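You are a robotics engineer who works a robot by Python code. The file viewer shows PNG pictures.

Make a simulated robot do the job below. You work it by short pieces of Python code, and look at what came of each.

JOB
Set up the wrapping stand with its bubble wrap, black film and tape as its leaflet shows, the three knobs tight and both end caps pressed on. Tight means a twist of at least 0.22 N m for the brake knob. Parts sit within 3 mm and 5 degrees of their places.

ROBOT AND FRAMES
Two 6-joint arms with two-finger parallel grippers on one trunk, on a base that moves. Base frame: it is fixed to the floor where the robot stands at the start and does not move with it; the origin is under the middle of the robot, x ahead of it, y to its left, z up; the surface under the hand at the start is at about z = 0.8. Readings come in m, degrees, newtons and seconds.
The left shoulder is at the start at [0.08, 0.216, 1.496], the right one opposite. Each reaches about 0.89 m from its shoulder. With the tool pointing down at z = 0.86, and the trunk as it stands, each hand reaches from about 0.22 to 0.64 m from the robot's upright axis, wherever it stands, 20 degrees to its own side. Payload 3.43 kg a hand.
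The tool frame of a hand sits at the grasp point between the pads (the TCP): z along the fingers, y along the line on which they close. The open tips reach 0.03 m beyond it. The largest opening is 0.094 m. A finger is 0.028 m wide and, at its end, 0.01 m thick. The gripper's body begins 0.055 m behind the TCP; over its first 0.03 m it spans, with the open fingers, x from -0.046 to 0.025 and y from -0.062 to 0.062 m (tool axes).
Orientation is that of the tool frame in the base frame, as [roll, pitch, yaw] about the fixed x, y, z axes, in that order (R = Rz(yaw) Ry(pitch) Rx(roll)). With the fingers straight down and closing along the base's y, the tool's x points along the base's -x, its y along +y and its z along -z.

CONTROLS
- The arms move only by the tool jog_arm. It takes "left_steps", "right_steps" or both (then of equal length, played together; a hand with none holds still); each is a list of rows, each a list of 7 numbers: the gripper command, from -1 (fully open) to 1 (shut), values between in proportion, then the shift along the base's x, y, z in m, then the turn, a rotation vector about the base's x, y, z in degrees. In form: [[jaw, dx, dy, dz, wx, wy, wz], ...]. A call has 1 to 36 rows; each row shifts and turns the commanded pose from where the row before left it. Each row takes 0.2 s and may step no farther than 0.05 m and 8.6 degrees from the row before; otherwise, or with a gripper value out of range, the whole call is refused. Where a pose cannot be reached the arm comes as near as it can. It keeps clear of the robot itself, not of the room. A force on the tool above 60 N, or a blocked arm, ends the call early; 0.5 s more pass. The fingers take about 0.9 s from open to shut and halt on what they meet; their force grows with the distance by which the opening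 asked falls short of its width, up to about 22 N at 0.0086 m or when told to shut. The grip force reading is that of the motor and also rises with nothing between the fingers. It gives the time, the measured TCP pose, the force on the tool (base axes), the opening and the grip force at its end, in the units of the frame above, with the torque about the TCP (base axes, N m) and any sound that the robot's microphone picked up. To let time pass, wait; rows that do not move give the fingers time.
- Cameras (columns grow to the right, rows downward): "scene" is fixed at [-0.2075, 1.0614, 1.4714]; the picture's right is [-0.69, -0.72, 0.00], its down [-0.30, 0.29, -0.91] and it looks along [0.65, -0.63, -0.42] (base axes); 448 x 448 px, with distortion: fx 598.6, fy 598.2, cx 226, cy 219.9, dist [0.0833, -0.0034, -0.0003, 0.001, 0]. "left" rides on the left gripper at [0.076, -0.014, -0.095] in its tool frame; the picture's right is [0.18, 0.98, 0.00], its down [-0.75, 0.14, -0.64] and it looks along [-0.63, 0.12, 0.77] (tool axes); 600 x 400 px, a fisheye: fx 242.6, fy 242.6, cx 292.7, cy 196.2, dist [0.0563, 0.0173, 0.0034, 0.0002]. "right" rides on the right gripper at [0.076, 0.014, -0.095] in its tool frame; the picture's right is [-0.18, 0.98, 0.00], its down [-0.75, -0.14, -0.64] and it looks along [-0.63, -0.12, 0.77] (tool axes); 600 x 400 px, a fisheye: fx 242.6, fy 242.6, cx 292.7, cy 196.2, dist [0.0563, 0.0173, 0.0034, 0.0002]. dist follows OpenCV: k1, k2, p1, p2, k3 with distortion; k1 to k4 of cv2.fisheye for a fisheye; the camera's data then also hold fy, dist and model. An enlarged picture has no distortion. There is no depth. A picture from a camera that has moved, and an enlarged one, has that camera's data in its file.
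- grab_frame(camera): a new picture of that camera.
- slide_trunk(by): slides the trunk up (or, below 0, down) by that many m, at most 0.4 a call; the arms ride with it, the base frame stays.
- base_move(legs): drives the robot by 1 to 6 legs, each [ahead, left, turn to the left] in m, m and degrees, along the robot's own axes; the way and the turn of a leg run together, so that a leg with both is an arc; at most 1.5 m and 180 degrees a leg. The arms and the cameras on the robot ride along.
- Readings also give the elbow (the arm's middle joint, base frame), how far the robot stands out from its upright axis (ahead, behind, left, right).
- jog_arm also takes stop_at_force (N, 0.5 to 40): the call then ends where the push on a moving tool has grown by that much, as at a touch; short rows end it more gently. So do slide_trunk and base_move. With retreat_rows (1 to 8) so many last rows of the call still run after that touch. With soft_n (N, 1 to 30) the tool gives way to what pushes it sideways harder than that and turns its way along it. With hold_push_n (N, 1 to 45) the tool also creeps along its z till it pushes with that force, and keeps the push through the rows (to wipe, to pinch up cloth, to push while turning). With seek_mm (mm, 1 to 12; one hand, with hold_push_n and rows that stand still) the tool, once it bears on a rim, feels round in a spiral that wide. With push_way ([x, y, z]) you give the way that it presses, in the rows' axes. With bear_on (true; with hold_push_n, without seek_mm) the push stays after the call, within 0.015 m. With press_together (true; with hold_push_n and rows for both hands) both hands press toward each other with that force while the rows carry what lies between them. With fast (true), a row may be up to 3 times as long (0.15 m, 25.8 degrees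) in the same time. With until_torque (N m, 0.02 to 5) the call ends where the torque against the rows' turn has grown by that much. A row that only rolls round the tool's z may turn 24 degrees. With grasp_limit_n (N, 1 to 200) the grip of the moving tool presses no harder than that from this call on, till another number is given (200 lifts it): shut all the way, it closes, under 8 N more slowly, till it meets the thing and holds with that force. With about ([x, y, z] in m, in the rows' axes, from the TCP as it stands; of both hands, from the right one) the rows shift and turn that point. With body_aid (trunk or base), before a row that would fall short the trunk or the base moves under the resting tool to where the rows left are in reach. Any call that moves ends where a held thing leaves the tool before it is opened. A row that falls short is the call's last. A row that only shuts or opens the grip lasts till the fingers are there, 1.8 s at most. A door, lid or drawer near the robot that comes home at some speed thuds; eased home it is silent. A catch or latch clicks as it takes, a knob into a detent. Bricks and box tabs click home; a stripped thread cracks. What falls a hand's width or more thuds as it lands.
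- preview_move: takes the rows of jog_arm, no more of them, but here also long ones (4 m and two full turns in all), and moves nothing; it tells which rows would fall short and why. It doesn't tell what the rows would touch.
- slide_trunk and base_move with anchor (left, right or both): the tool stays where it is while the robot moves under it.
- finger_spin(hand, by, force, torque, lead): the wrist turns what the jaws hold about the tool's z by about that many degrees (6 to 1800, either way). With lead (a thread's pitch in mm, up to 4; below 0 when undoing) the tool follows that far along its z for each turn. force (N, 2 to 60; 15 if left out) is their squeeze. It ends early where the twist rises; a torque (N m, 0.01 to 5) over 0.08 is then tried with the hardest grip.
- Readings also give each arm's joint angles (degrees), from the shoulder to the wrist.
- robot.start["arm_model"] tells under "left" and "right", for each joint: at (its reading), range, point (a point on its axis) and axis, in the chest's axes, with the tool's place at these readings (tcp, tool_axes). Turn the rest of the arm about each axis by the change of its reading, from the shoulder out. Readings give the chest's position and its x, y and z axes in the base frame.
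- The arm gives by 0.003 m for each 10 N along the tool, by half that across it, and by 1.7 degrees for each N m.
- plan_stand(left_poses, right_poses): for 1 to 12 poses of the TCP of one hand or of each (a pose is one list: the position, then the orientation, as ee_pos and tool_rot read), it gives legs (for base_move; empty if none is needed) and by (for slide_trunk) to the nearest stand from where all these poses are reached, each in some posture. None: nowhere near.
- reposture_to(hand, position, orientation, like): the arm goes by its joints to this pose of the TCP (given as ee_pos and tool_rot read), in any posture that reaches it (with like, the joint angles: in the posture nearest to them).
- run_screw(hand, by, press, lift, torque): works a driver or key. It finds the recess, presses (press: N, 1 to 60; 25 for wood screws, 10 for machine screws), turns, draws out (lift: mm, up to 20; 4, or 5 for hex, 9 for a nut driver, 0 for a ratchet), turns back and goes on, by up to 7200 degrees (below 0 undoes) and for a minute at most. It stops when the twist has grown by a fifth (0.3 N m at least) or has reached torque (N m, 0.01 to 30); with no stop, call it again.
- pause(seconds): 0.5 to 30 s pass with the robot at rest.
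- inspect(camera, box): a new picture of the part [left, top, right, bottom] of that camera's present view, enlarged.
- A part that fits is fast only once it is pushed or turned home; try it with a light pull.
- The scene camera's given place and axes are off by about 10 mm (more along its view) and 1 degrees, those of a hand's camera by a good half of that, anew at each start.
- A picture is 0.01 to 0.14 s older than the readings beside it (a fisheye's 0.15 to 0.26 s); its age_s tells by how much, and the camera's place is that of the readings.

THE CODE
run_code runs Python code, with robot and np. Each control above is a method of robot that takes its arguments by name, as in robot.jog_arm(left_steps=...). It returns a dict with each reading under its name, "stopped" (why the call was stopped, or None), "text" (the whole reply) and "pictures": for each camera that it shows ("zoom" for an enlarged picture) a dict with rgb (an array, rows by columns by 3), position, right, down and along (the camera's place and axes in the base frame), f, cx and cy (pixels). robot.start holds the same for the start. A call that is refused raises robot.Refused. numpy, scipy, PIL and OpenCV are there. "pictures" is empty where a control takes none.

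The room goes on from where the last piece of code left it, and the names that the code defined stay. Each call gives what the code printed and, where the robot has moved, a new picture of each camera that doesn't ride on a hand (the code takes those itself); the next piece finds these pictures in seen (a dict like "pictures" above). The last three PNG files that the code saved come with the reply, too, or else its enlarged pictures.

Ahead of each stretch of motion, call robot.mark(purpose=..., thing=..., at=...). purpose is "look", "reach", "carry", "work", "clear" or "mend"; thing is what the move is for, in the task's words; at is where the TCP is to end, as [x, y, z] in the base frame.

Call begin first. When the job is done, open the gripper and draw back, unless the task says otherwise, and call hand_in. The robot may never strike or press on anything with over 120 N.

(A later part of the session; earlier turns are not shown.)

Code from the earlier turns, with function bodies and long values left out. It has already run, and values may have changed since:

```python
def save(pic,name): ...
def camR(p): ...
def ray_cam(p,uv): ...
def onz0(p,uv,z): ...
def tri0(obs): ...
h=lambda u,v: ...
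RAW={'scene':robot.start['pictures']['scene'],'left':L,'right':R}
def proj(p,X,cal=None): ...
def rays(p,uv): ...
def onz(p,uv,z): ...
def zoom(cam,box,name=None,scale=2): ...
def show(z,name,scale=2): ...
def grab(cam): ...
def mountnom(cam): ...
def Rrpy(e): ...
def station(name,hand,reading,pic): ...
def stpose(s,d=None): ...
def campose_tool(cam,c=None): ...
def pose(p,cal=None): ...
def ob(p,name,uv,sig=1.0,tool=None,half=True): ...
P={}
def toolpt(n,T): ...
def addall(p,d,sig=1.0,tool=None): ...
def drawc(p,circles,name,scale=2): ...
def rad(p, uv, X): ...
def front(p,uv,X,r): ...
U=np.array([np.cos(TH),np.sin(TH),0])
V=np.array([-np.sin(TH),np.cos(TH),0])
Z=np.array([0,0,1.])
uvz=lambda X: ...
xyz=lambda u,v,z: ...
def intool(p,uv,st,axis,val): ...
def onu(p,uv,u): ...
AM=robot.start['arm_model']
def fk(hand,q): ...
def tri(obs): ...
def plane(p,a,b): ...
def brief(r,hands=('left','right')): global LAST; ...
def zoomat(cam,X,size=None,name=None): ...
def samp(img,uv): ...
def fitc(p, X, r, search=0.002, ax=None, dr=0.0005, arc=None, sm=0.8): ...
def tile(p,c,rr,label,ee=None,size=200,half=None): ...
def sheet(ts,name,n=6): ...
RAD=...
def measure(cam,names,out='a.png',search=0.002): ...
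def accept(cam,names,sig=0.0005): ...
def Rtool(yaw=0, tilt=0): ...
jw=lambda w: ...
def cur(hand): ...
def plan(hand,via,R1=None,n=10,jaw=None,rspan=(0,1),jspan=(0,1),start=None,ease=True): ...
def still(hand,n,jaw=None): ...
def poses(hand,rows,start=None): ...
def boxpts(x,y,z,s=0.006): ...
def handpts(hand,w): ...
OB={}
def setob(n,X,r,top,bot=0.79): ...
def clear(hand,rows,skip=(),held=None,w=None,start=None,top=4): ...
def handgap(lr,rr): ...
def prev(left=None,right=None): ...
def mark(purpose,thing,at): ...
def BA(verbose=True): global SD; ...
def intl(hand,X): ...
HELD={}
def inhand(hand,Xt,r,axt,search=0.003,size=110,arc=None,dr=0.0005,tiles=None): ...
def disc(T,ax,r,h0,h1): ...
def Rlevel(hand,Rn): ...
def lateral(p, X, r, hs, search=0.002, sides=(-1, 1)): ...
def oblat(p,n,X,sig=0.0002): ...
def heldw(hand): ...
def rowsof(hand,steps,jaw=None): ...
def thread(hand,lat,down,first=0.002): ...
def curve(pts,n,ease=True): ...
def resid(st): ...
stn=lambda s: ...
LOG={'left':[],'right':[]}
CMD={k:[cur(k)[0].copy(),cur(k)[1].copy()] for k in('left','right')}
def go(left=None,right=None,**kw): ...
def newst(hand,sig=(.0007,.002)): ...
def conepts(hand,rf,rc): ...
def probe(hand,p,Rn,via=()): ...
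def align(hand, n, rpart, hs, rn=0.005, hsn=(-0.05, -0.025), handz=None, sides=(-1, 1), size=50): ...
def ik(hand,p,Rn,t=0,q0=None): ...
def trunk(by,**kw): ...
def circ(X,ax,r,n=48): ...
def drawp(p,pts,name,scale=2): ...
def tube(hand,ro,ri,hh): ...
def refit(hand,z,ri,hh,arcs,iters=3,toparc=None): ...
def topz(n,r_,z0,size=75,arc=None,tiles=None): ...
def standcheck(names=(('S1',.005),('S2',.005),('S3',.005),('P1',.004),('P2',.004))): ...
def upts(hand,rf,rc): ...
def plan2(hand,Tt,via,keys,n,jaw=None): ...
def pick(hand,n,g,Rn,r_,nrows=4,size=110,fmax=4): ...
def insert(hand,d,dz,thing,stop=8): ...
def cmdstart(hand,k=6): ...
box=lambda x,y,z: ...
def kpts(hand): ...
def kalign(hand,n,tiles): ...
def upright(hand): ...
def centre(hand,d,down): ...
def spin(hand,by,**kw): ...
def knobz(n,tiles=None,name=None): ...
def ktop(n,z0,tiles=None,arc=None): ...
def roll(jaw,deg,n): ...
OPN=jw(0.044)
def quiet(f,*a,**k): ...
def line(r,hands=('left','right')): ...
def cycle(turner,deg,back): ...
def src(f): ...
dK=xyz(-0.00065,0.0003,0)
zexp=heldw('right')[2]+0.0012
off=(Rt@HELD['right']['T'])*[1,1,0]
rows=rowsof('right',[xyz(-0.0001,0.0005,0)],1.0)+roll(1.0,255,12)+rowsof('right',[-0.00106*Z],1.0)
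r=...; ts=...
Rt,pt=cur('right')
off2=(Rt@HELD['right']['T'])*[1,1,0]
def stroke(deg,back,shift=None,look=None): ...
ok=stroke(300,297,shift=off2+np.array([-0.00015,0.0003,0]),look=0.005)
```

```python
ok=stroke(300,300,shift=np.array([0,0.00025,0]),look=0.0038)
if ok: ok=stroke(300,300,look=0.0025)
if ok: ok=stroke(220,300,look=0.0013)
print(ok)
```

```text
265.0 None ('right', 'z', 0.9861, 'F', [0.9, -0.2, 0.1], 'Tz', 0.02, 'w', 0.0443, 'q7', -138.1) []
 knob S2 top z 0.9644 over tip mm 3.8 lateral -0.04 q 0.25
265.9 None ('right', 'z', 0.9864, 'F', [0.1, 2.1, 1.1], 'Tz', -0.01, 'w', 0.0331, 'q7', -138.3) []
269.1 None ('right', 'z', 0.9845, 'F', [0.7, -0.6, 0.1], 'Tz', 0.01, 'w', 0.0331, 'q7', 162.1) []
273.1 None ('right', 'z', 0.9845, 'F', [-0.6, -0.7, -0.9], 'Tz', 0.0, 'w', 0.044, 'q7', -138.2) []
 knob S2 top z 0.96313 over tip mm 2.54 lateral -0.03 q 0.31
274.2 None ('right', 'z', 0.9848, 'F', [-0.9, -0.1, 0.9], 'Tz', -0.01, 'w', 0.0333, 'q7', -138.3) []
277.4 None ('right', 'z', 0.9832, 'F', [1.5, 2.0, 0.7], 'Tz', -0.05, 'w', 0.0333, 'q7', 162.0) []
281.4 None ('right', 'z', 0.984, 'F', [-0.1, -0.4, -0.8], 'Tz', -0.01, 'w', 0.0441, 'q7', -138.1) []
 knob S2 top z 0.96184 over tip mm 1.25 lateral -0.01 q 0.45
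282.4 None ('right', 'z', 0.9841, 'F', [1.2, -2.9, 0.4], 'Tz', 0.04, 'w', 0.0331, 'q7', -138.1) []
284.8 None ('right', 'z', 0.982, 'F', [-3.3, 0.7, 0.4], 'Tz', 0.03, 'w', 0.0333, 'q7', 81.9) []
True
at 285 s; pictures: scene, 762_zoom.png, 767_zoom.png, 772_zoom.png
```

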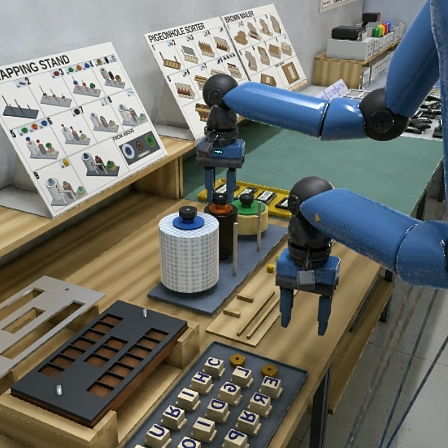

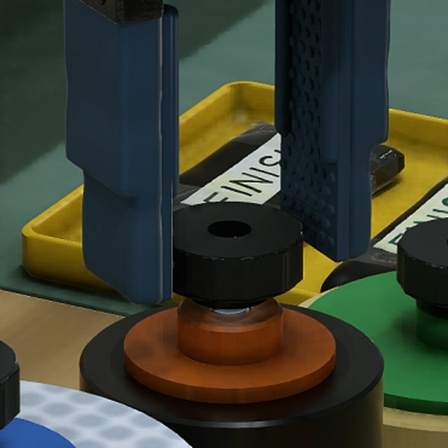

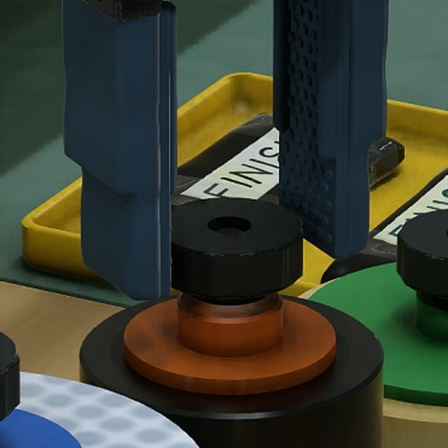

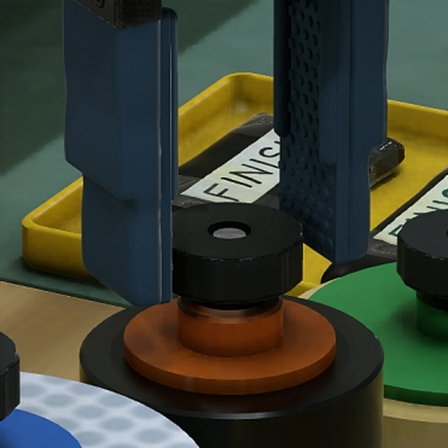

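```python
r=spin('right',360,force=22,torque=0.35,lead=1.5)
print(r['text'])
ts=[]; ktop('S2',P['S2'][2],ts); sheet(ts,'a.png'); standcheck((('P1',.004),('P2',.004)))
```

```text
t 306.8 stopped: the twist at the wrist rose to the torque asked for
  right uvz [0.6906 0.0218 0.9807] rot [179.8, -0.2, -119.3] F [0.9, -1.0, 0.3] T [-0.03, -0.03, 0.03] w 0.0511 gf 0.1 q [-9.0, 17.4, 0.0, 82.0, 0.0, -99.6, -32.7]
  chest [0.0926, 0.205, 1.506] [0.0914, 0.2075, 19.3] | ['fingers rolled: 100.0', 'strokes: 3', 'stopped: the twist at the wrist rose to the torque asked for']
time_s: 306.8
left_ee_pos: [0.2907, 0.385, 0.9021]
left_tool_rot: [-179.7, -0.3, 114.9]
left_ft_force: [-0.2, 0.2, 1.0]
left_mean force: [-0.18, 0.0, 0.03]
left_ft_torque: [0.03, 0.01, -0.04]
left_grip_width: 0.0522
left_finger_force: 0.0
left_joint angles: [-33.5, -24.0, 0.0, 110.9, -0.1, -87.4, -50.7]
left_elbow: [-0.0131, 0.4653, 1.161]
right_ee_pos: [0.6459, 0.2455, 0.9807]
right_tool_rot: [179.8, -0.2, -119.3]
right_ft_force: [0.9, -1.0, 0.3]
right_mean force: [-0.03, 0.04, 0.44]
right_ft_torque: [-0.03, -0.03, 0.03]
right_grip_width: 0.0511
right_finger_force: 0.1
right_joint angles: [-9.0, 17.4, 0.0, 82.0, 0.0, -99.6, -32.7]
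right_elbow: [0.3669, 0.0933, 1.1705]
trunk travel left (down, up): [-0.838, 0.002]
robot x, y, heading: [0.0914, 0.2075, 19.3]
stands out: [0.588, 0.392, 0.378, 0.335]
chest position: [0.0926, 0.205, 1.506]
chest axes: [[0.9448, 0.3277, -0.0002], [-0.3277, 0.9448, 0.0], [0.0002, 0.0001, 1.0]]
fingers rolled: 100.0
strokes: 3
stopped: the twist at the wrist rose to the torque asked for
 knob S2 top z 0.96143 over tip mm 0.83 lateral 2.53 q 1.26
 stand [('P1', 0.11, 4.26), ('P2', 0.27, 4.03)]
at 307 s; pictures: scene, a.png
```

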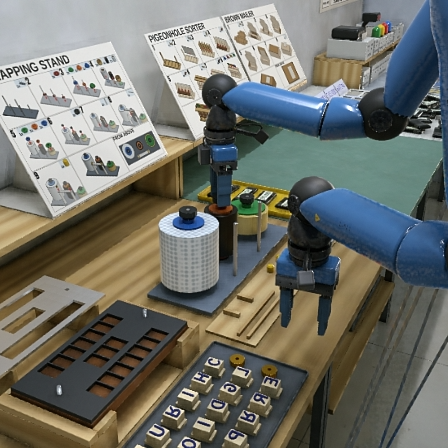

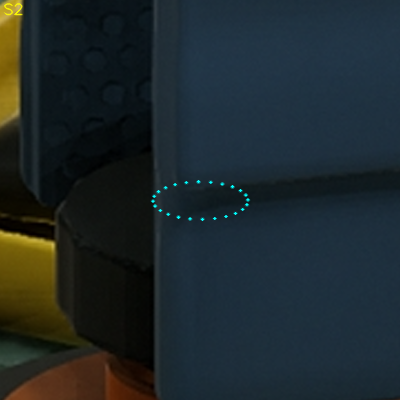

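```python
setob('K2',P['S2'],.0185,.961)
RRo=Rtool(0,-8); ZC=0.020
def gro(Xtop): return Xtop-0.010*Z-RRo@np.array([0,0,ZC])
print('tool z in uvz',uvz(RRo[:,2]))
for nm,X in (('r1',P['r1']),('r2',P['r2']),('P1hov',P['P1']+Z*0.116),('P2hov',P['P2']+Z*0.116),('P1dn',P['P1']*[1,1,0]+Z*.922),('P2dn',P['P2']*[1,1,0]+Z*.922),('mid',xyz(.56,-.04,1.055))):
    print(nm,uvz(gro(X)),ik('right',gro(X),RRo)[:2],probe('right',gro(X),RRo))
g1=gro(P['r1']); hov=g1+Z*0.036
R0,p0=cur('right')
via=[p0+Z*0.04, xyz(0.66,-0.01,1.025), xyz(0.56,-0.125,1.015), hov+Z*0.02, hov]
rr=plan('right',via,RRo,13,jaw=jw(0.040),rspan=(0.15,0.9),jspan=(0.4,1))
clear('right',rr,top=6); prev(right=rr)
```

```text
tool z in uvz [ 0.1392  0.     -0.9903]
r1 [ 0.5341 -0.1543  0.9248] (array([ 20.8, -10.5,   0. , 104.4,   2.8, -86.4, -20.7]), np.float64(0.0)) every row is in reach
r2 [ 0.5343 -0.2071  0.9248] (array([ 29.9,  -6.9,   0. , 101. ,   4. , -87.2, -29.7]), np.float64(0.0)) every row is in reach
P1hov [0.6206 0.0827 1.0632] (array([ -20.5,    7.4,    0. ,  110.2,   -3. , -110.1,   19.4]), np.float64(0.0)) every row is in reach
P2hov [ 0.6208 -0.041   1.0632] (array([  -1.6,    3.8,    0. ,  114.7,   -0.3, -110.5,    1.6]), np.float64(0.0)) every row is in reach
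P1dn [0.6206 0.0827 0.9318] (array([-20.5,   4. ,   0. ,  90.4,  -2.8, -86.9,  20.6]), np.float64(0.0)) every row is in reach
P2dn [ 0.6208 -0.041   0.9318] (array([ -1.6,   0.2,   0. ,  94.8,  -0.2, -87. ,   1.7]), np.float64(0.0)) every row is in reach
mid [ 0.5572 -0.04    1.0648] (array([  -2.2,   -5.8,    0. ,  125.6,   -0.3, -111.9,    2.2]), np.float64(0.0)) every row is in reach
 clear right [('K2', 6.4, 0), ('H2', 15.5, 0), ('r1', 18.0, 12), ('U2', 19.2, 0), ('r2', 19.6, 12), ('S2', 20.6, 0)] max step 0.035 5.2
 preview: every row is in reach
at 307 s; pictures: scene
```

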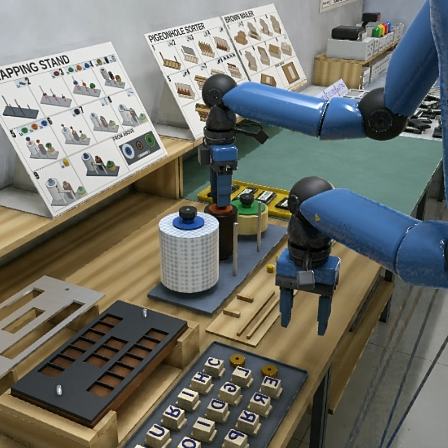

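```python
print(AM['right']['range'])
mark('reach','first white roller',g1)
r=go(right=rr+still('right',1,jw(0.040))); newst('right')
measure('right',['r1','r2','b1','b2'],'a.png')
show(RAW['right'],'b.png',2)
ts=[]; ktop('S2',P['S2'][2],ts); sheet(ts,'c.png')
```

```text
[[-107.0, 107.0], [-66.0, 124.0], [0.0, 0.0], [2.0, 147.0], [-164.0, 164.0], [-115.0, 115.0], [-172.0, 172.0]]
  read-cmd right [ 0.6 -0.3  0.8]
t 309.8 stopped: None
  right uvz [ 0.5348 -0.1546  0.9616] rot [-179.8, 8.0, -160.8] F [-0.1, 0.5, 0.9] T [-0.03, 0.02, 0.01] w 0.0401 gf 0.0 q [20.8, -10.4, 0.0, 110.9, 2.7, -92.9, -20.6]
  chest [0.0925, 0.2049, 1.506] [0.0914, 0.2075, 19.3] | ["right joints allow a turn about the tool's z of: [190.0, -150.0]"]
right r1 d_uv [-1.74 -0.33] r 10.85 q 0.42 f 1503.9
right r2 d_uv [-2.04 -0.01] r 10.96 q 0.46 f 1381.8
right b1 d_uv [-0.73 -1.15] r 4.94 q 0.12 f 1019.9
right b2 d_uv [-1.14  0.24] r 4.97 q 0.09 f 1066.3
 knob S2 top z 0.96029 over tip mm -0.3 lateral -0.04 q 0.78
at 310 s; pictures: scene, a.png, b.png, c.png
```

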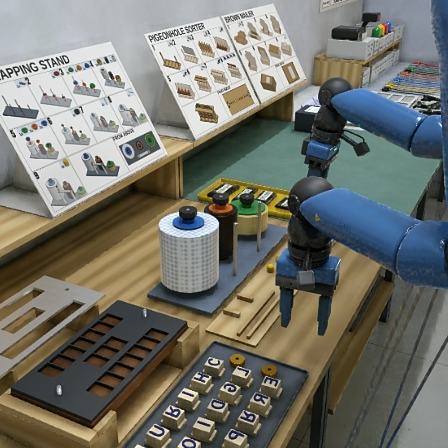

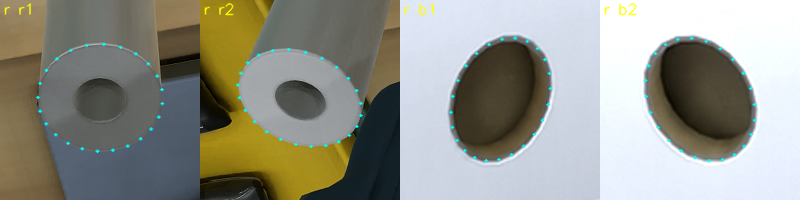

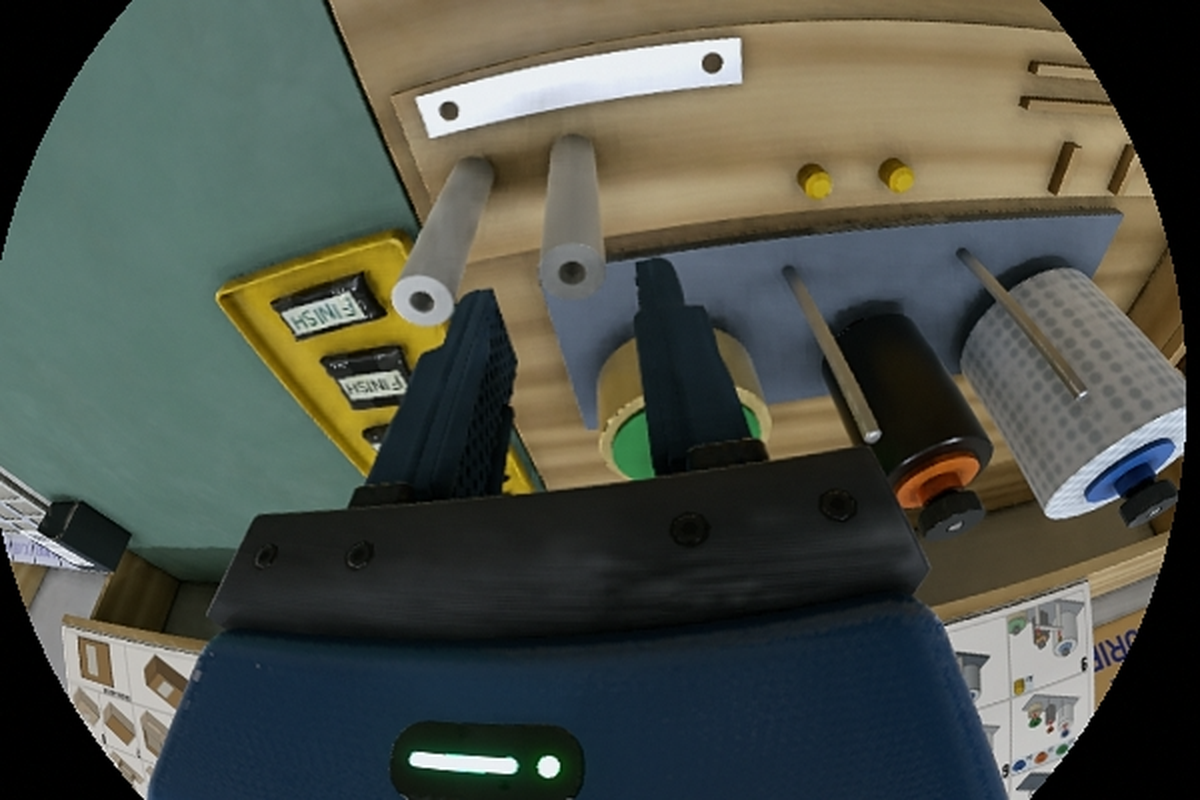

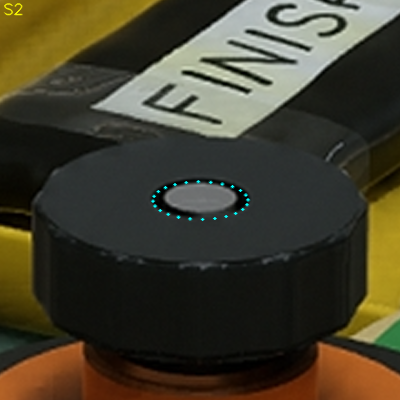

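```python
RAD['r1']=RAD['r2']=0.0045; RAD['b1']=RAD['b2']=0.0049
measure('right',['r1','r2','b1','b2','c1','c2','P1','P2'],'a.png',search=0.003)
```

```text
right r1 d_uv [-1.81 -0.36] r 4.38 q 0.37 f 1503.9
right r2 d_uv [-1.98 -0.02] r 4.51 q 0.12 f 1381.8
right b1 d_uv [-0.73 -1.15] r 4.94 q 0.12 f 1019.9
right b2 d_uv [-1.14  0.24] r 4.97 q 0.09 f 1066.3
right c1 d_uv [-0.49 -1.35] r 5.17 q 0.83 f 881.6
right c2 d_uv [-0.61 -0.66] r 5.04 q 0.85 f 1092.6
right P1 d_uv [-1.81 -2.68] r 2.53 q 0.49 f 621.8
right P2 d_uv [-1.76 -1.67] r 2.88 q 0.3 f 1133.4
at 310 s; pictures: a.png
```

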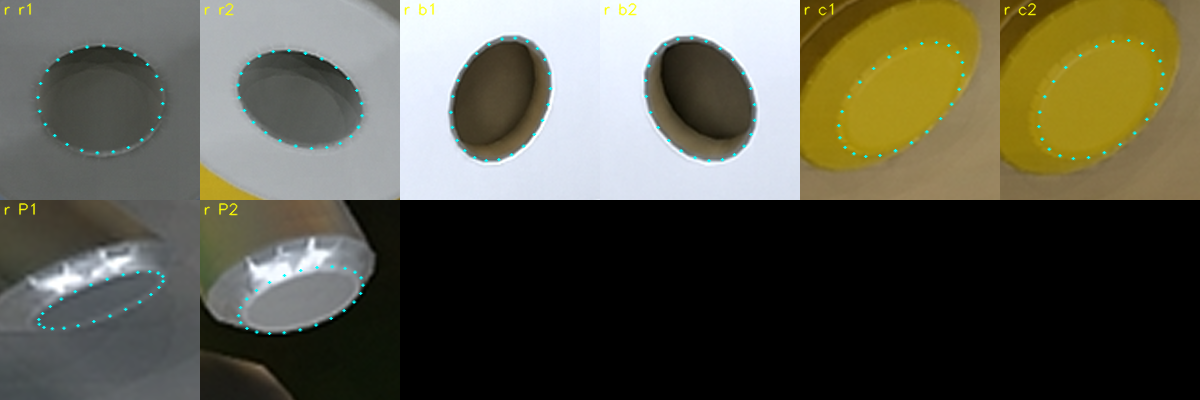

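```python
accept('right',['r1','r2','b1','b2','P1','P2']); accept('right',['c1','c2'],0.001); BA(False)
print({k:uvz(P[k]) for k in ('r1','r2','b1','b2','P1','P2')}, uvz(cur('right')[1]))
g1=gro(P['r1']); rows=plan('right',[g1],RRo,4); clear('right',rows)
r=go(right=rows)
if r['stopped'] is None and np.linalg.norm(r['right_ft_force'])<3:
    r=go(right=still('right',2,1.0),grasp_limit_n=200); newst('right'); ts=[]
    ax=cur('right')[0].T@Z; T=inhand('right',intl('right',P['r1']),0.0045,ax,0.003,tiles=ts); HELD['right']=dict(T=T,ax=ax)
    print(' moved by',uvz(heldw('right')-P['r1'])*1e3); sheet(ts,'a.png')
    z=zoomat('right',P['r1']-0.05*Z,170); X=heldw('right'); drawp(z,[circ(X,Z,.011),circ(X-0.11*Z,Z,.011)],'b.png')
```

```text
{'r1': array([ 0.5366, -0.1542,  0.9148]), 'r2': array([ 0.5366, -0.2072,  0.9147]), 'b1': array([ 0.5006, -0.0824,  0.8106]), 'b2': array([ 0.4992, -0.2064,  0.8107]), 'P1': array([0.6234, 0.0826, 0.9372]), 'P2': array([ 0.6237, -0.0412,  0.9373])} [ 0.5354 -0.1548  0.9625]
 clear right [('r2', 7.6, 3), ('r1', 8.7, 1), ('bar', 82.0, 3), ('board', 87.9, 3)] max step 0.014 0.1
  read-cmd right [ 0.1 -0.4  0.6]
t 311.0 stopped: None
  right uvz [ 0.5326 -0.1541  0.9235] rot [-179.8, 7.9, -161.2] F [0.0, 0.0, -0.1] T [-0.02, -0.01, -0.02] w 0.0401 gf 0.0 q [20.8, -10.8, 0.0, 104.5, 2.6, -86.2, -20.4]
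  chest [0.0925, 0.2049, 1.506] [0.0914, 0.2075, 19.3] | ["right joints allow a turn about the tool's z of: [190.0, -150.0]"]
  read-cmd right [ 0.2 -1.5  2.1]
t 312.2 stopped: None
  right uvz [ 0.5328 -0.1552  0.925 ] rot [-179.8, 7.9, -161.2] F [-0.3, -0.5, 0.2] T [0.02, -0.05, 0.01] w 0.0211 gf 21.9 q [20.7, -10.7, 0.0, 104.6, 2.6, -86.4, -20.3]
  chest [0.0925, 0.2049, 1.506] [0.0914, 0.2075, 19.3] | ["right joints allow a turn about the tool's z of: [190.0, -150.0]"]
 inhand right [-2.97 -0.15 10.76] r 4.6 q 0.11
 moved by [ 0.4493 -0.9897  0.    ]
at 312 s; pictures: scene, a.png, b.png
```

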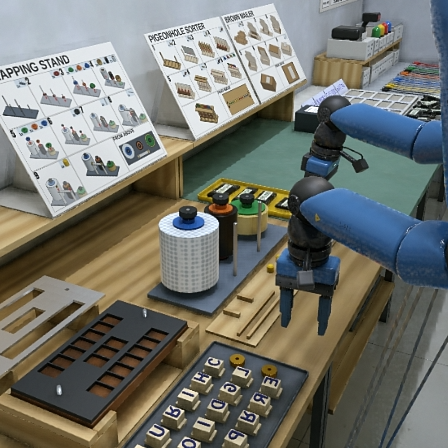

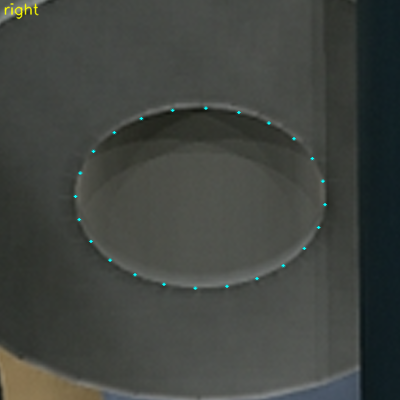

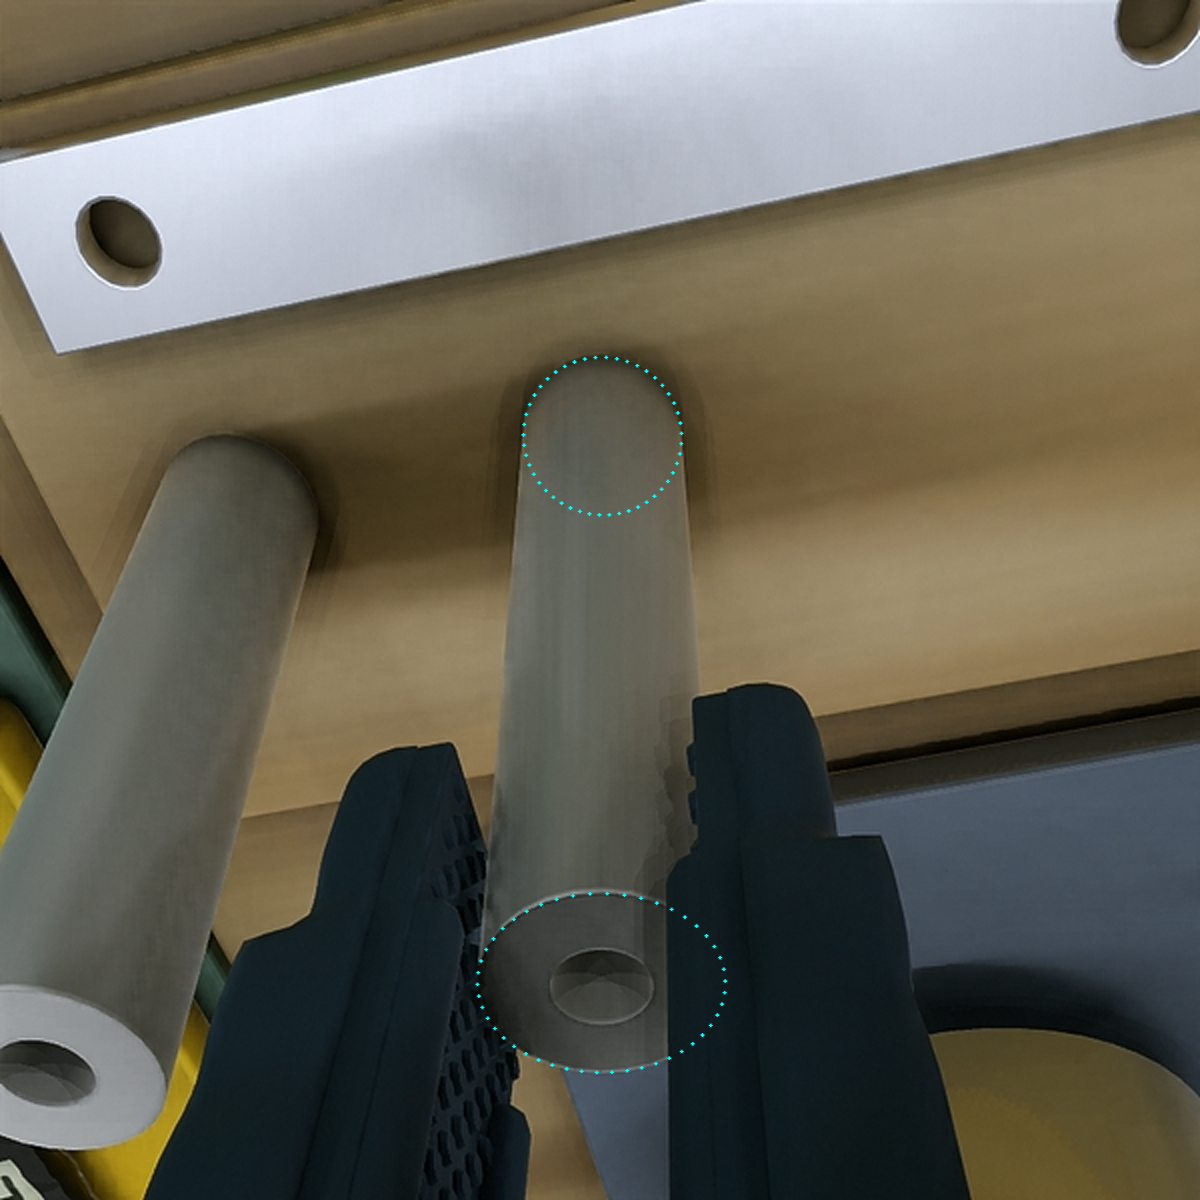

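```python
OB.pop('r1',None)
def carry_roller(pin,thing,viaf,n):
    H=HELD['right']; Rn=Rlevel('right',RRo); T=H['T']
    top=P[pin]+Z*(0.006+0.110); tg=top-Rn@T
    st=cmdstart('right',3); p0=st[1]
    rr=plan('right',viaf(p0,tg),Rn,n,start=st)
    d=clear('right',rr,held=tube('right',.011,.0046,.110),w=0.022,top=6,start=st,skip=('board','table'))
    if d>0.004 and prev(right=rr):
        mark('carry',thing,tg)
        r=go(right=rr+still('right',2)); newst('right'); return True
def ralign(pin):
    ts=[]; H=HELD['right']
    H['T']=inhand('right',H['T'],0.0046,H['ax'],0.002,tiles=ts)
    Rt,pt=cur('right'); X=heldw('right'); A=Rt@H['ax']; B=X-0.11*A; S=P[pin]
    M=[];b=[];Mb=[];bb=[]
    zs=zoomat('scene',S+0.01*Z,50); zh=zoomat('right',S-0.015*Z,90)
    for nm,z_,hp,sg in(('scene',zs,(-.018,-.005),.0002),('hand',zh,(-.075,-.045),.00025)):
        o1,r1,e=lateral(z_,B,.011,np.linspace(.003,.016,12),0.003); o2,r2,_=lateral(z_,S,.004,np.linspace(*hp,12),0.0025)
        ds=((S-B)*[1,1,0])@e+o2-o1
        print(' ',nm,'roller foot off',round(o1*1e3,2),'r',round(r1*1e3,2),'pin off',round(o2*1e3,2),'r',round(r2*1e3,2),'-> lateral',round(ds*1e3,2),'along',uvz(e)[:2].round(2))
        M.append(e[:2]/sg); b.append(ds/sg)
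    d=np.r_[np.linalg.lstsq(np.array(M),np.array(b),rcond=None)[0],0]
    zt=zoomat('scene',X-0.03*Z,50); o3,r3,e=lateral(zt,X,.011,np.linspace(-.05,-.03,12),0.003); print('  scene: upper off',round(o3*1e3,2),round(r3*1e3,2))
    c,rr_,q,ee=fitc(zh,B,.011,0.003,ax=A,dr=0,arc=[(100,260)]); ts.append(tile(zh,c,rr_,'foot',ee,400)); print('  hand: foot centre off',(uvz(c-B)*1e3).round(2),'q',round(q,2))
    print('  model foot->pin',(uvz(S-B)*1e3).round(2),'seen',(uvz(d)[:2]*1e3).round(2),'tilt',np.degrees(uvz(A)[:2]).round(2))
    sheet(ts,'a.png'); drawp(zs,[circ(B,A,.011,24),circ(S,Z,.004,12)],'b.png'); drawp(zh,[circ(B,A,.011,24),circ(S-.06*Z,Z,.004,12)],'c.png',1.5)
    return d
ok=carry_roller('P1','first white roller',lambda p0,tg:[p0+Z*0.05,xyz(0.55,-0.08,1.035),xyz(0.578,0.05,1.07),tg+Z*0.006-0.012*U-0.004*V,tg],14)
if ok: dR1=ralign('P1')
```

```text
clear right [('P1', 5.9, 13), ('bar', 15.4, 0), ('r2', 16.4, 0), ('B', 31.9, 13), ('P2', 44.8, 6), ('F', 45.4, 13)] max step 0.036 0.0
 preview: every row is in reach
  read-cmd right [ 1.2 -1.1  0.8]
t 315.5 stopped: None
  right uvz [0.6197 0.0824 1.0628] rot [179.8, 8.1, -160.9] F [-0.1, -0.9, -0.1] T [0.01, -0.01, 0.01] w 0.0211 gf 21.6 q [-20.6, 7.2, 0.0, 110.4, -2.9, -109.9, 19.4]
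  chest [0.0925, 0.2052, 1.5065] [0.0914, 0.2075, 19.3] | ["right joints allow a turn about the tool's z of: [150.0, -190.0]"]
 inhand right [-3.06 -0.13 10.78] r 4.58 q 0.17
  scene roller foot off 0.57 r 11.09 pin off 0.21 r 4.29 -> lateral 1.07 along [-0.9  -0.44]
  hand roller foot off 0.15 r 11.15 pin off -0.48 r 3.91 -> lateral 0.68 along [-0.2  -0.98]
  scene: upper off 0.26 11.06
  hand: foot centre off [-0.44  0.02 -0.  ] q 0.09
  model foot->pin [-1.04 -1.12 -4.92] seen [-0.95 -0.5 ] tilt [-0.17 -0.38]
at 316 s; pictures: scene, a.png, b.png, c.png
```

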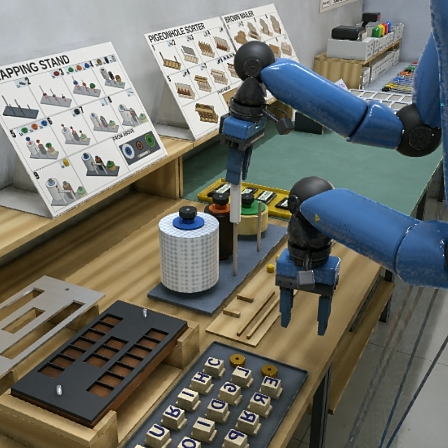

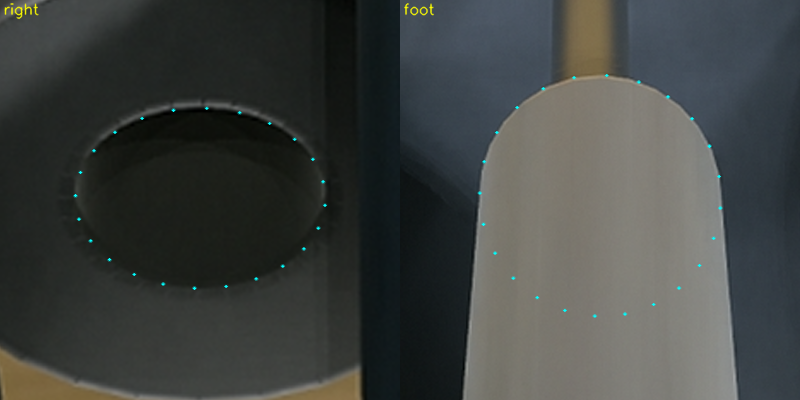

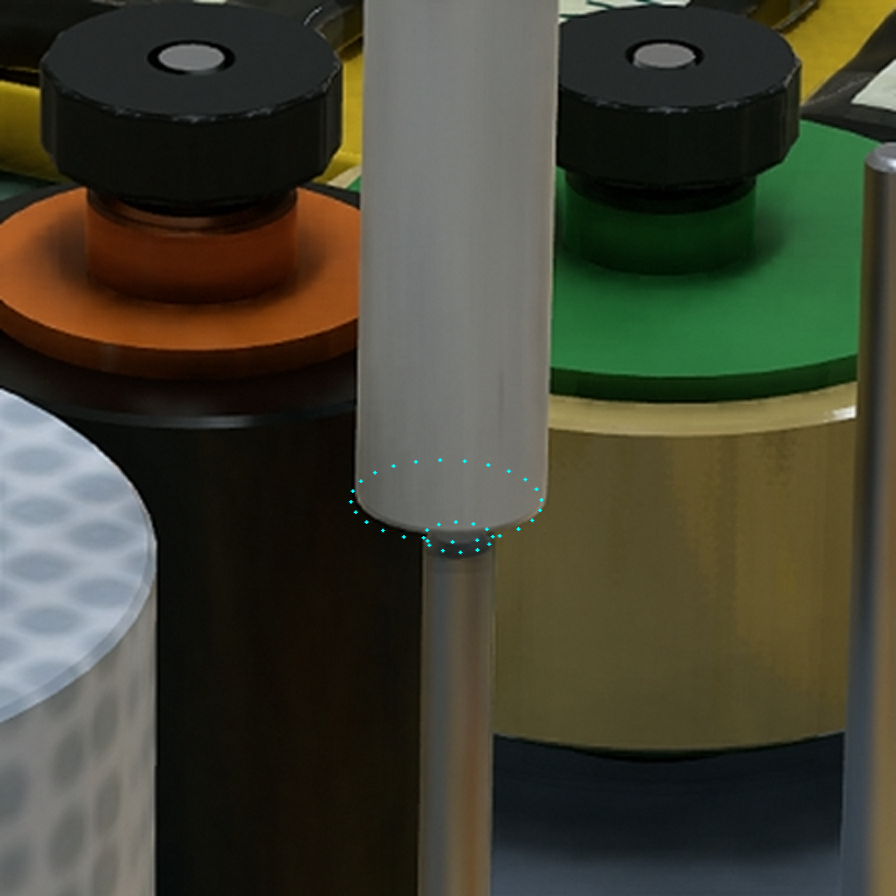

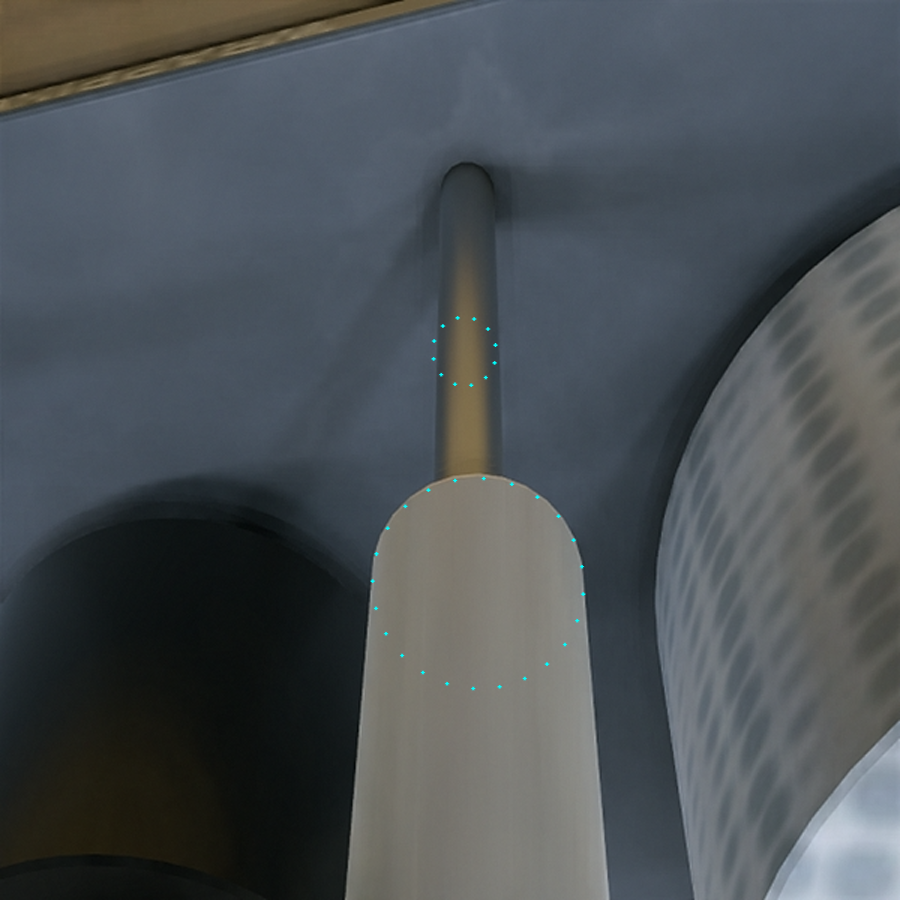

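```python
def slide_roller(pin,dfoot,tiltfix,thing):
    # tiltfix: extra shift of the top relative to the foot
    w=np.cross(Z,tiltfix)/0.11; d=dfoot+tiltfix*1.09
    rows=[[1.0]+list(map(float,d*k-Z*m))+list(map(float,np.degrees(w)*k)) for k,m in((.7,.001),(.3,.002))]
    rows+=rowsof('right',[-.0025*Z,-.003*Z]+[-.1175/24*Z]*24+[-.003*Z,-.0015*Z,-.001*Z],1.0)
    clear('right',rows,w=0.036,top=5,skip=(pin,))
    mark('work',thing,cur('right')[1]+d-0.1315*Z)
    r=go(right=rows,stop_at_force=6); newst('right')
    print('F',uvz(np.array(r['right_ft_force'])),'foot z',heldw('right')[2]-0.11)
    return r
r=slide_roller('P1',xyz(-0.00095,-0.0006,0),xyz(0.0001,0.0005,0),'first white roller')
zoomat('scene',P['P1']-0.06*Z,130,'a.png')
```

```text
clear right [('B', 12.0, 23), ('K1', 24.7, 30), ('F', 26.5, 23), ('U1', 34.4, 30), ('K2', 35.1, 30)] max step 0.005 0.2
  read-cmd right [0. 0. 0.]
t 317.1 stopped: stopped in row 6 (right hand): the force on the tool changed by as much as was asked; the commanded pose now lies on the row's line, as far along as the tool got
  right uvz [0.6182 0.0831 1.0565] rot [-179.9, 7.7, -160.7] F [0.4, 0.3, -0.2] T [-0.05, 0.03, -0.01] w 0.0211 gf 22.2 q [-20.7, 7.0, 0.0, 109.7, -2.9, -109.6, 19.5]
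  chest [0.0928, 0.2053, 1.5064] [0.0914, 0.2075, 19.3] | ["right joints allow a turn about the tool's z of: [150.0, -190.0]", "stopped in row 6 (right hand): the force on the tool changed by as much as was asked; the commanded pose now lies on the row's line, as far along as the tool got"]
F [ 0.4759  0.1534 -0.2   ] foot z 0.9366086023523007
at 317 s; pictures: scene, a.png
```

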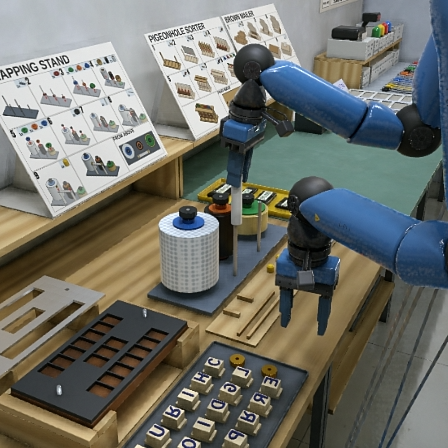

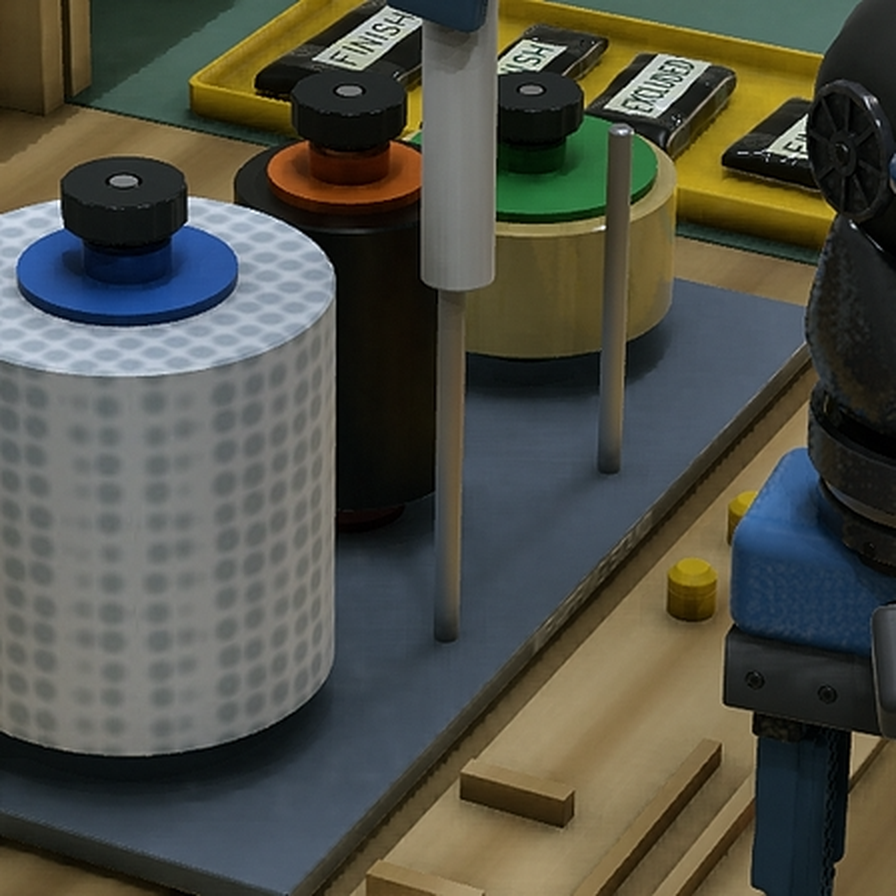

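```python
dR1=ralign('P1')
```

```text
inhand right [-3.09 -0.11 10.78] r 4.58 q 0.18
  scene roller foot off 0.88 r 11.09 pin off 0.21 r 4.29 -> lateral -1.46 along [-0.9  -0.43]
  hand roller foot off 0.31 r 11.16 pin off -0.65 r 3.91 -> lateral -0.07 along [-0.21 -0.98]
  scene: upper off 0.86 11.11
  hand: foot centre off [-0.62 -0.22  0.  ] q 0.11
  model foot->pin [ 1.47 -1.22  0.62] seen [ 1.77 -0.3 ] tilt [ 0.27 -0.09]
at 317 s; pictures: a.png, b.png, c.png
```

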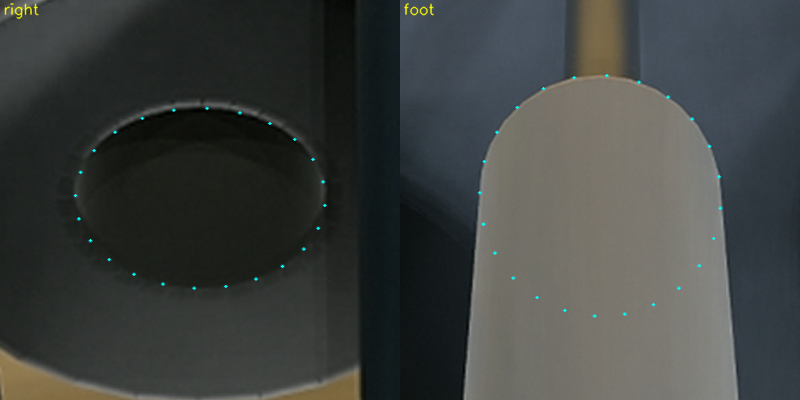

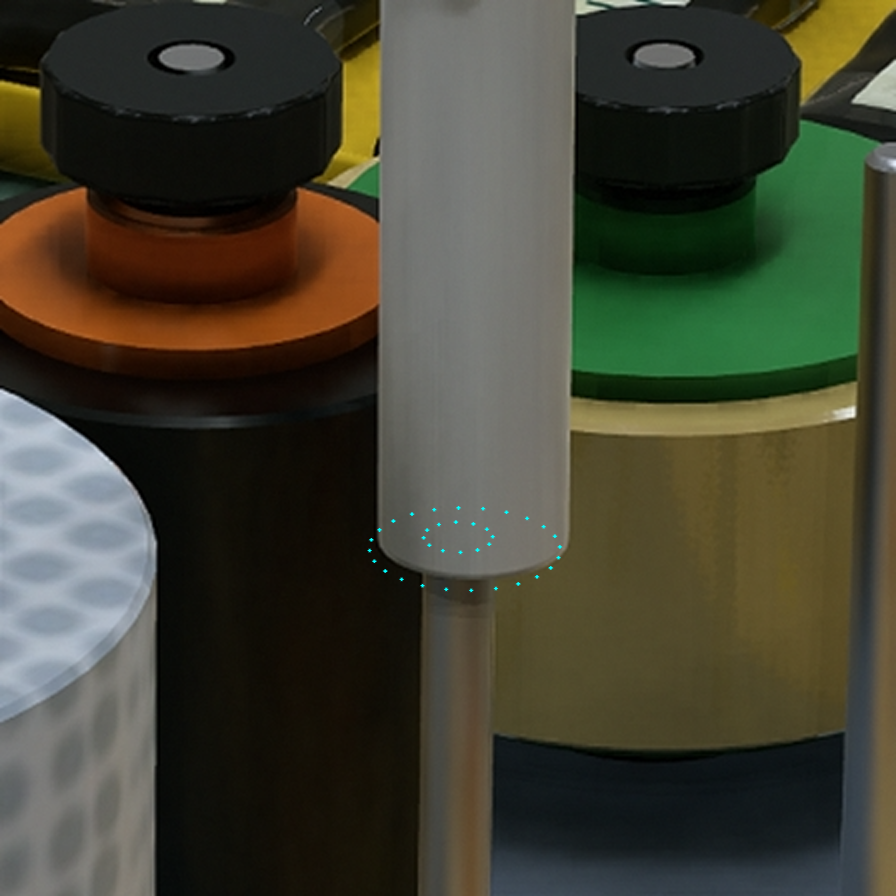

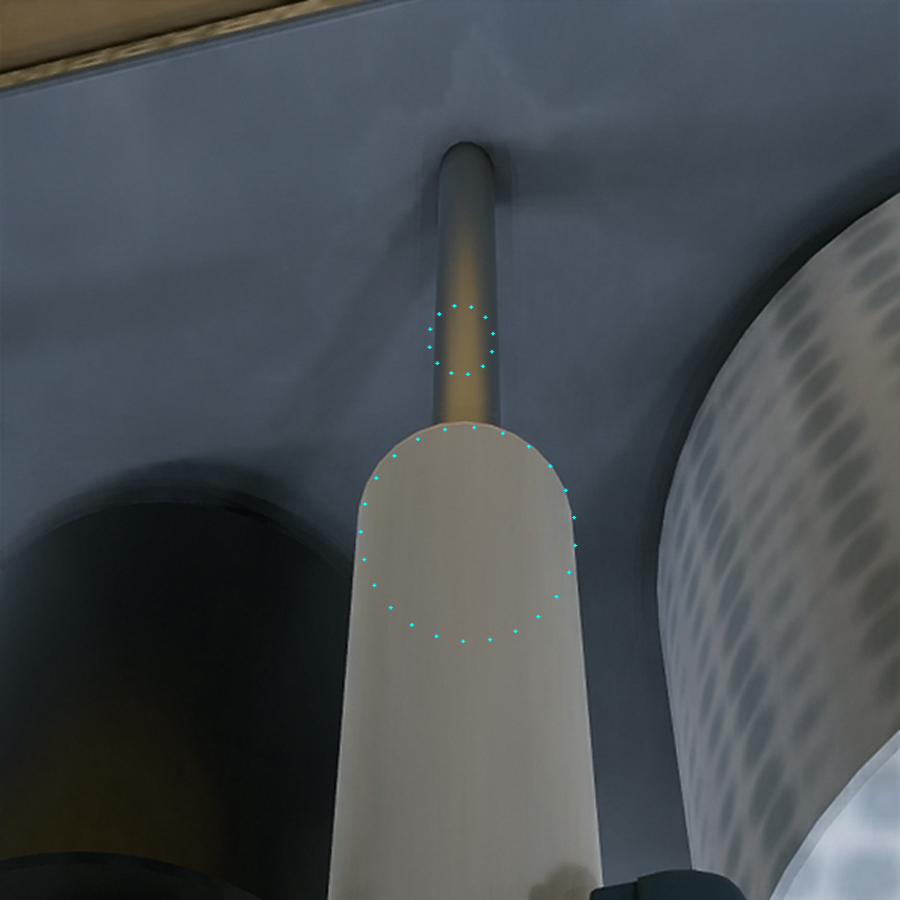

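```python
d=xyz(0.0016,-0.0003,0)
rows=rowsof('right',[d,-.001*Z,-.002*Z,-.003*Z]+[-.1145/23*Z]*23+[-.003*Z,-.0015*Z,-.001*Z],1.0)
r=go(right=rows,stop_at_force=6); newst('right')
print('F',uvz(np.array(r['right_ft_force'])),'foot z',heldw('right')[2]-0.11)
zoomat('scene',P['P1']-0.06*Z,130,'a.png')
```

```text
read-cmd right [-0.2  0.6  0.9]
t 323.3 stopped: None
  right uvz [0.6196 0.0833 0.9314] rot [-179.8, 7.8, -160.9] F [0.5, -0.2, 2.5] T [0.02, -0.03, -0.04] w 0.0211 gf 22.0 q [-20.5, 4.0, 0.0, 90.3, -2.8, -87.1, 20.5]
  chest [0.0926, 0.2044, 1.5062] [0.0913, 0.2074, 19.3] | ["right joints allow a turn about the tool's z of: [150.0, -190.0]"]
F [ 0.4076 -0.3519  2.5   ] foot z 0.8106215785957727
at 323 s; pictures: scene, a.png
```

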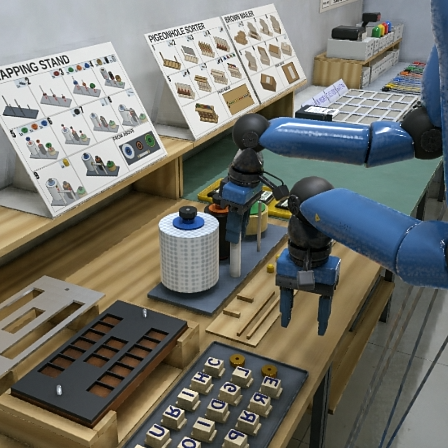

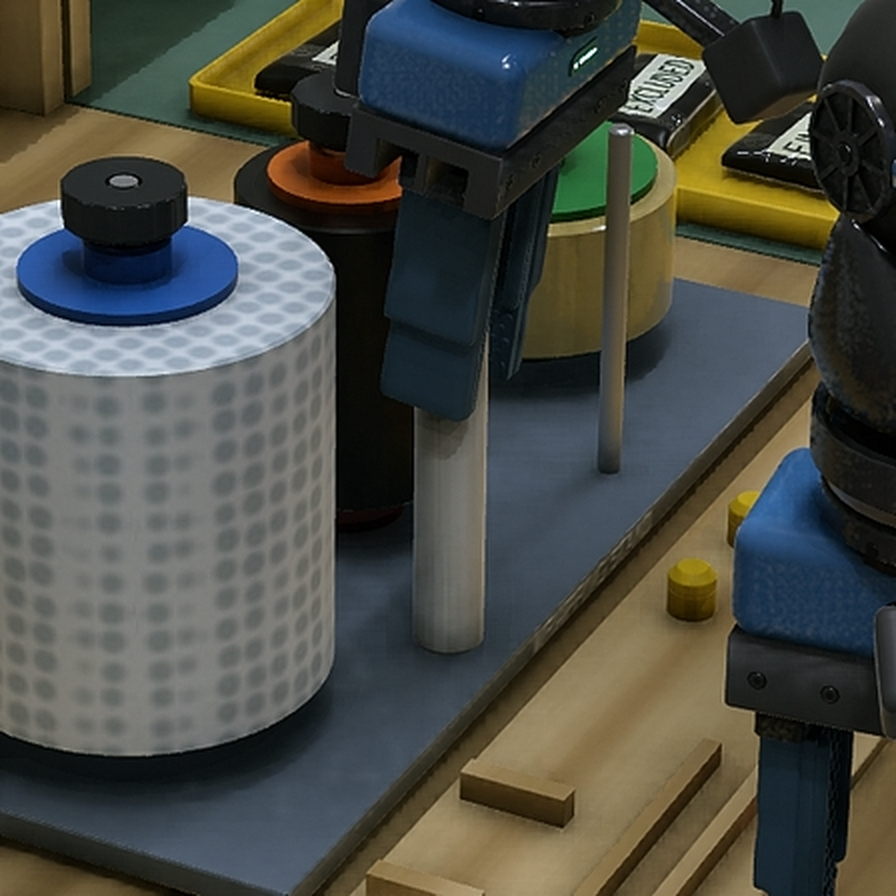

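```python
setob('R1',P['P1'],.011,.922)
g2=gro(P['r2']); hov=g2+Z*0.034
st=cmdstart('right',2); p0=st[1]
J=jw(0.038)
via=[p0+Z*0.02-0.015*U, xyz(0.565,0.065,0.985), xyz(0.535,-0.15,0.99), hov+Z*0.012, hov]
rr=still('right',1,J)+plan('right',via,RRo,13,jaw=J,start=st)
d=clear('right',rr,top=5,start=st)
if d>0.004 and prev(right=rr):
    mark('clear','first white roller',p0+Z*0.03-0.03*U)
    r=go(right=rr[:1])
    if r['right_grip_width']>0.033:
        mark('reach','second white roller',g2)
        r=go(right=rr[1:]+still('right',1,J)); newst('right')
        measure('right',['r2','b1','b2','c1','c2','P1','P2'],'a.png',search=0.003)
        show(RAW['right'],'b.png',2)
```

```text
clear right [('R1', 5.9, 2), ('B', 10.8, 0), ('P1', 12.5, 2), ('r2', 15.6, 13), ('K1', 23.8, 0)] max step 0.042 0.0
 preview: every row is in reach
  read-cmd right [ 0.3 -0.   0.7]
t 324.1 stopped: None
  right uvz [0.6201 0.0827 0.9312] rot [-179.8, 7.8, -160.9] F [-0.2, -0.6, 0.1] T [0.0, -0.02, -0.03] w 0.0381 gf 0.1 q [-20.6, 4.0, 0.0, 90.1, -2.8, -86.9, 20.5]
  chest [0.0925, 0.2047, 1.5062] [0.0914, 0.2075, 19.3] | ["right joints allow a turn about the tool's z of: [150.0, -190.0]"]
  read-cmd right [-0.4 -0.8 -1.5]
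t 327.1 stopped: None
  right uvz [ 0.5337 -0.2081  0.9567] rot [179.9, 8.2, -160.8] F [-0.5, 0.6, 0.5] T [0.0, 0.0, 0.02] w 0.0381 gf 0.0 q [30.1, -6.9, 0.0, 106.7, 4.0, -92.7, -29.8]
  chest [0.092, 0.2046, 1.5063] [0.0914, 0.2075, 19.3] | ["right joints allow a turn about the tool's z of: [200.0, -140.0]"]
right r2 d_uv [-2.99 -0.79] r 4.47 q 0.24 f 1516.8
right b1 d_uv [-1.55 -2.18] r 4.86 q 0.08 f 887.3
right b2 d_uv [-1.82 -0.85] r 4.92 q 0.17 f 1113.1
right c1 d_uv [-2.29 -3.53] r 5.33 q 0.41 f 692.0
right c2 d_uv [-2.15 -2.79] r 5.13 q 0.84 f 869.3
right P1 d_uv [-8.07  7.49] r 0.35 q 0.31 f 139.9
right P2 d_uv [-4.27 -4.09] r 2.61 q 0.11 f 873.6
at 327 s; pictures: scene, a.png, b.png
```

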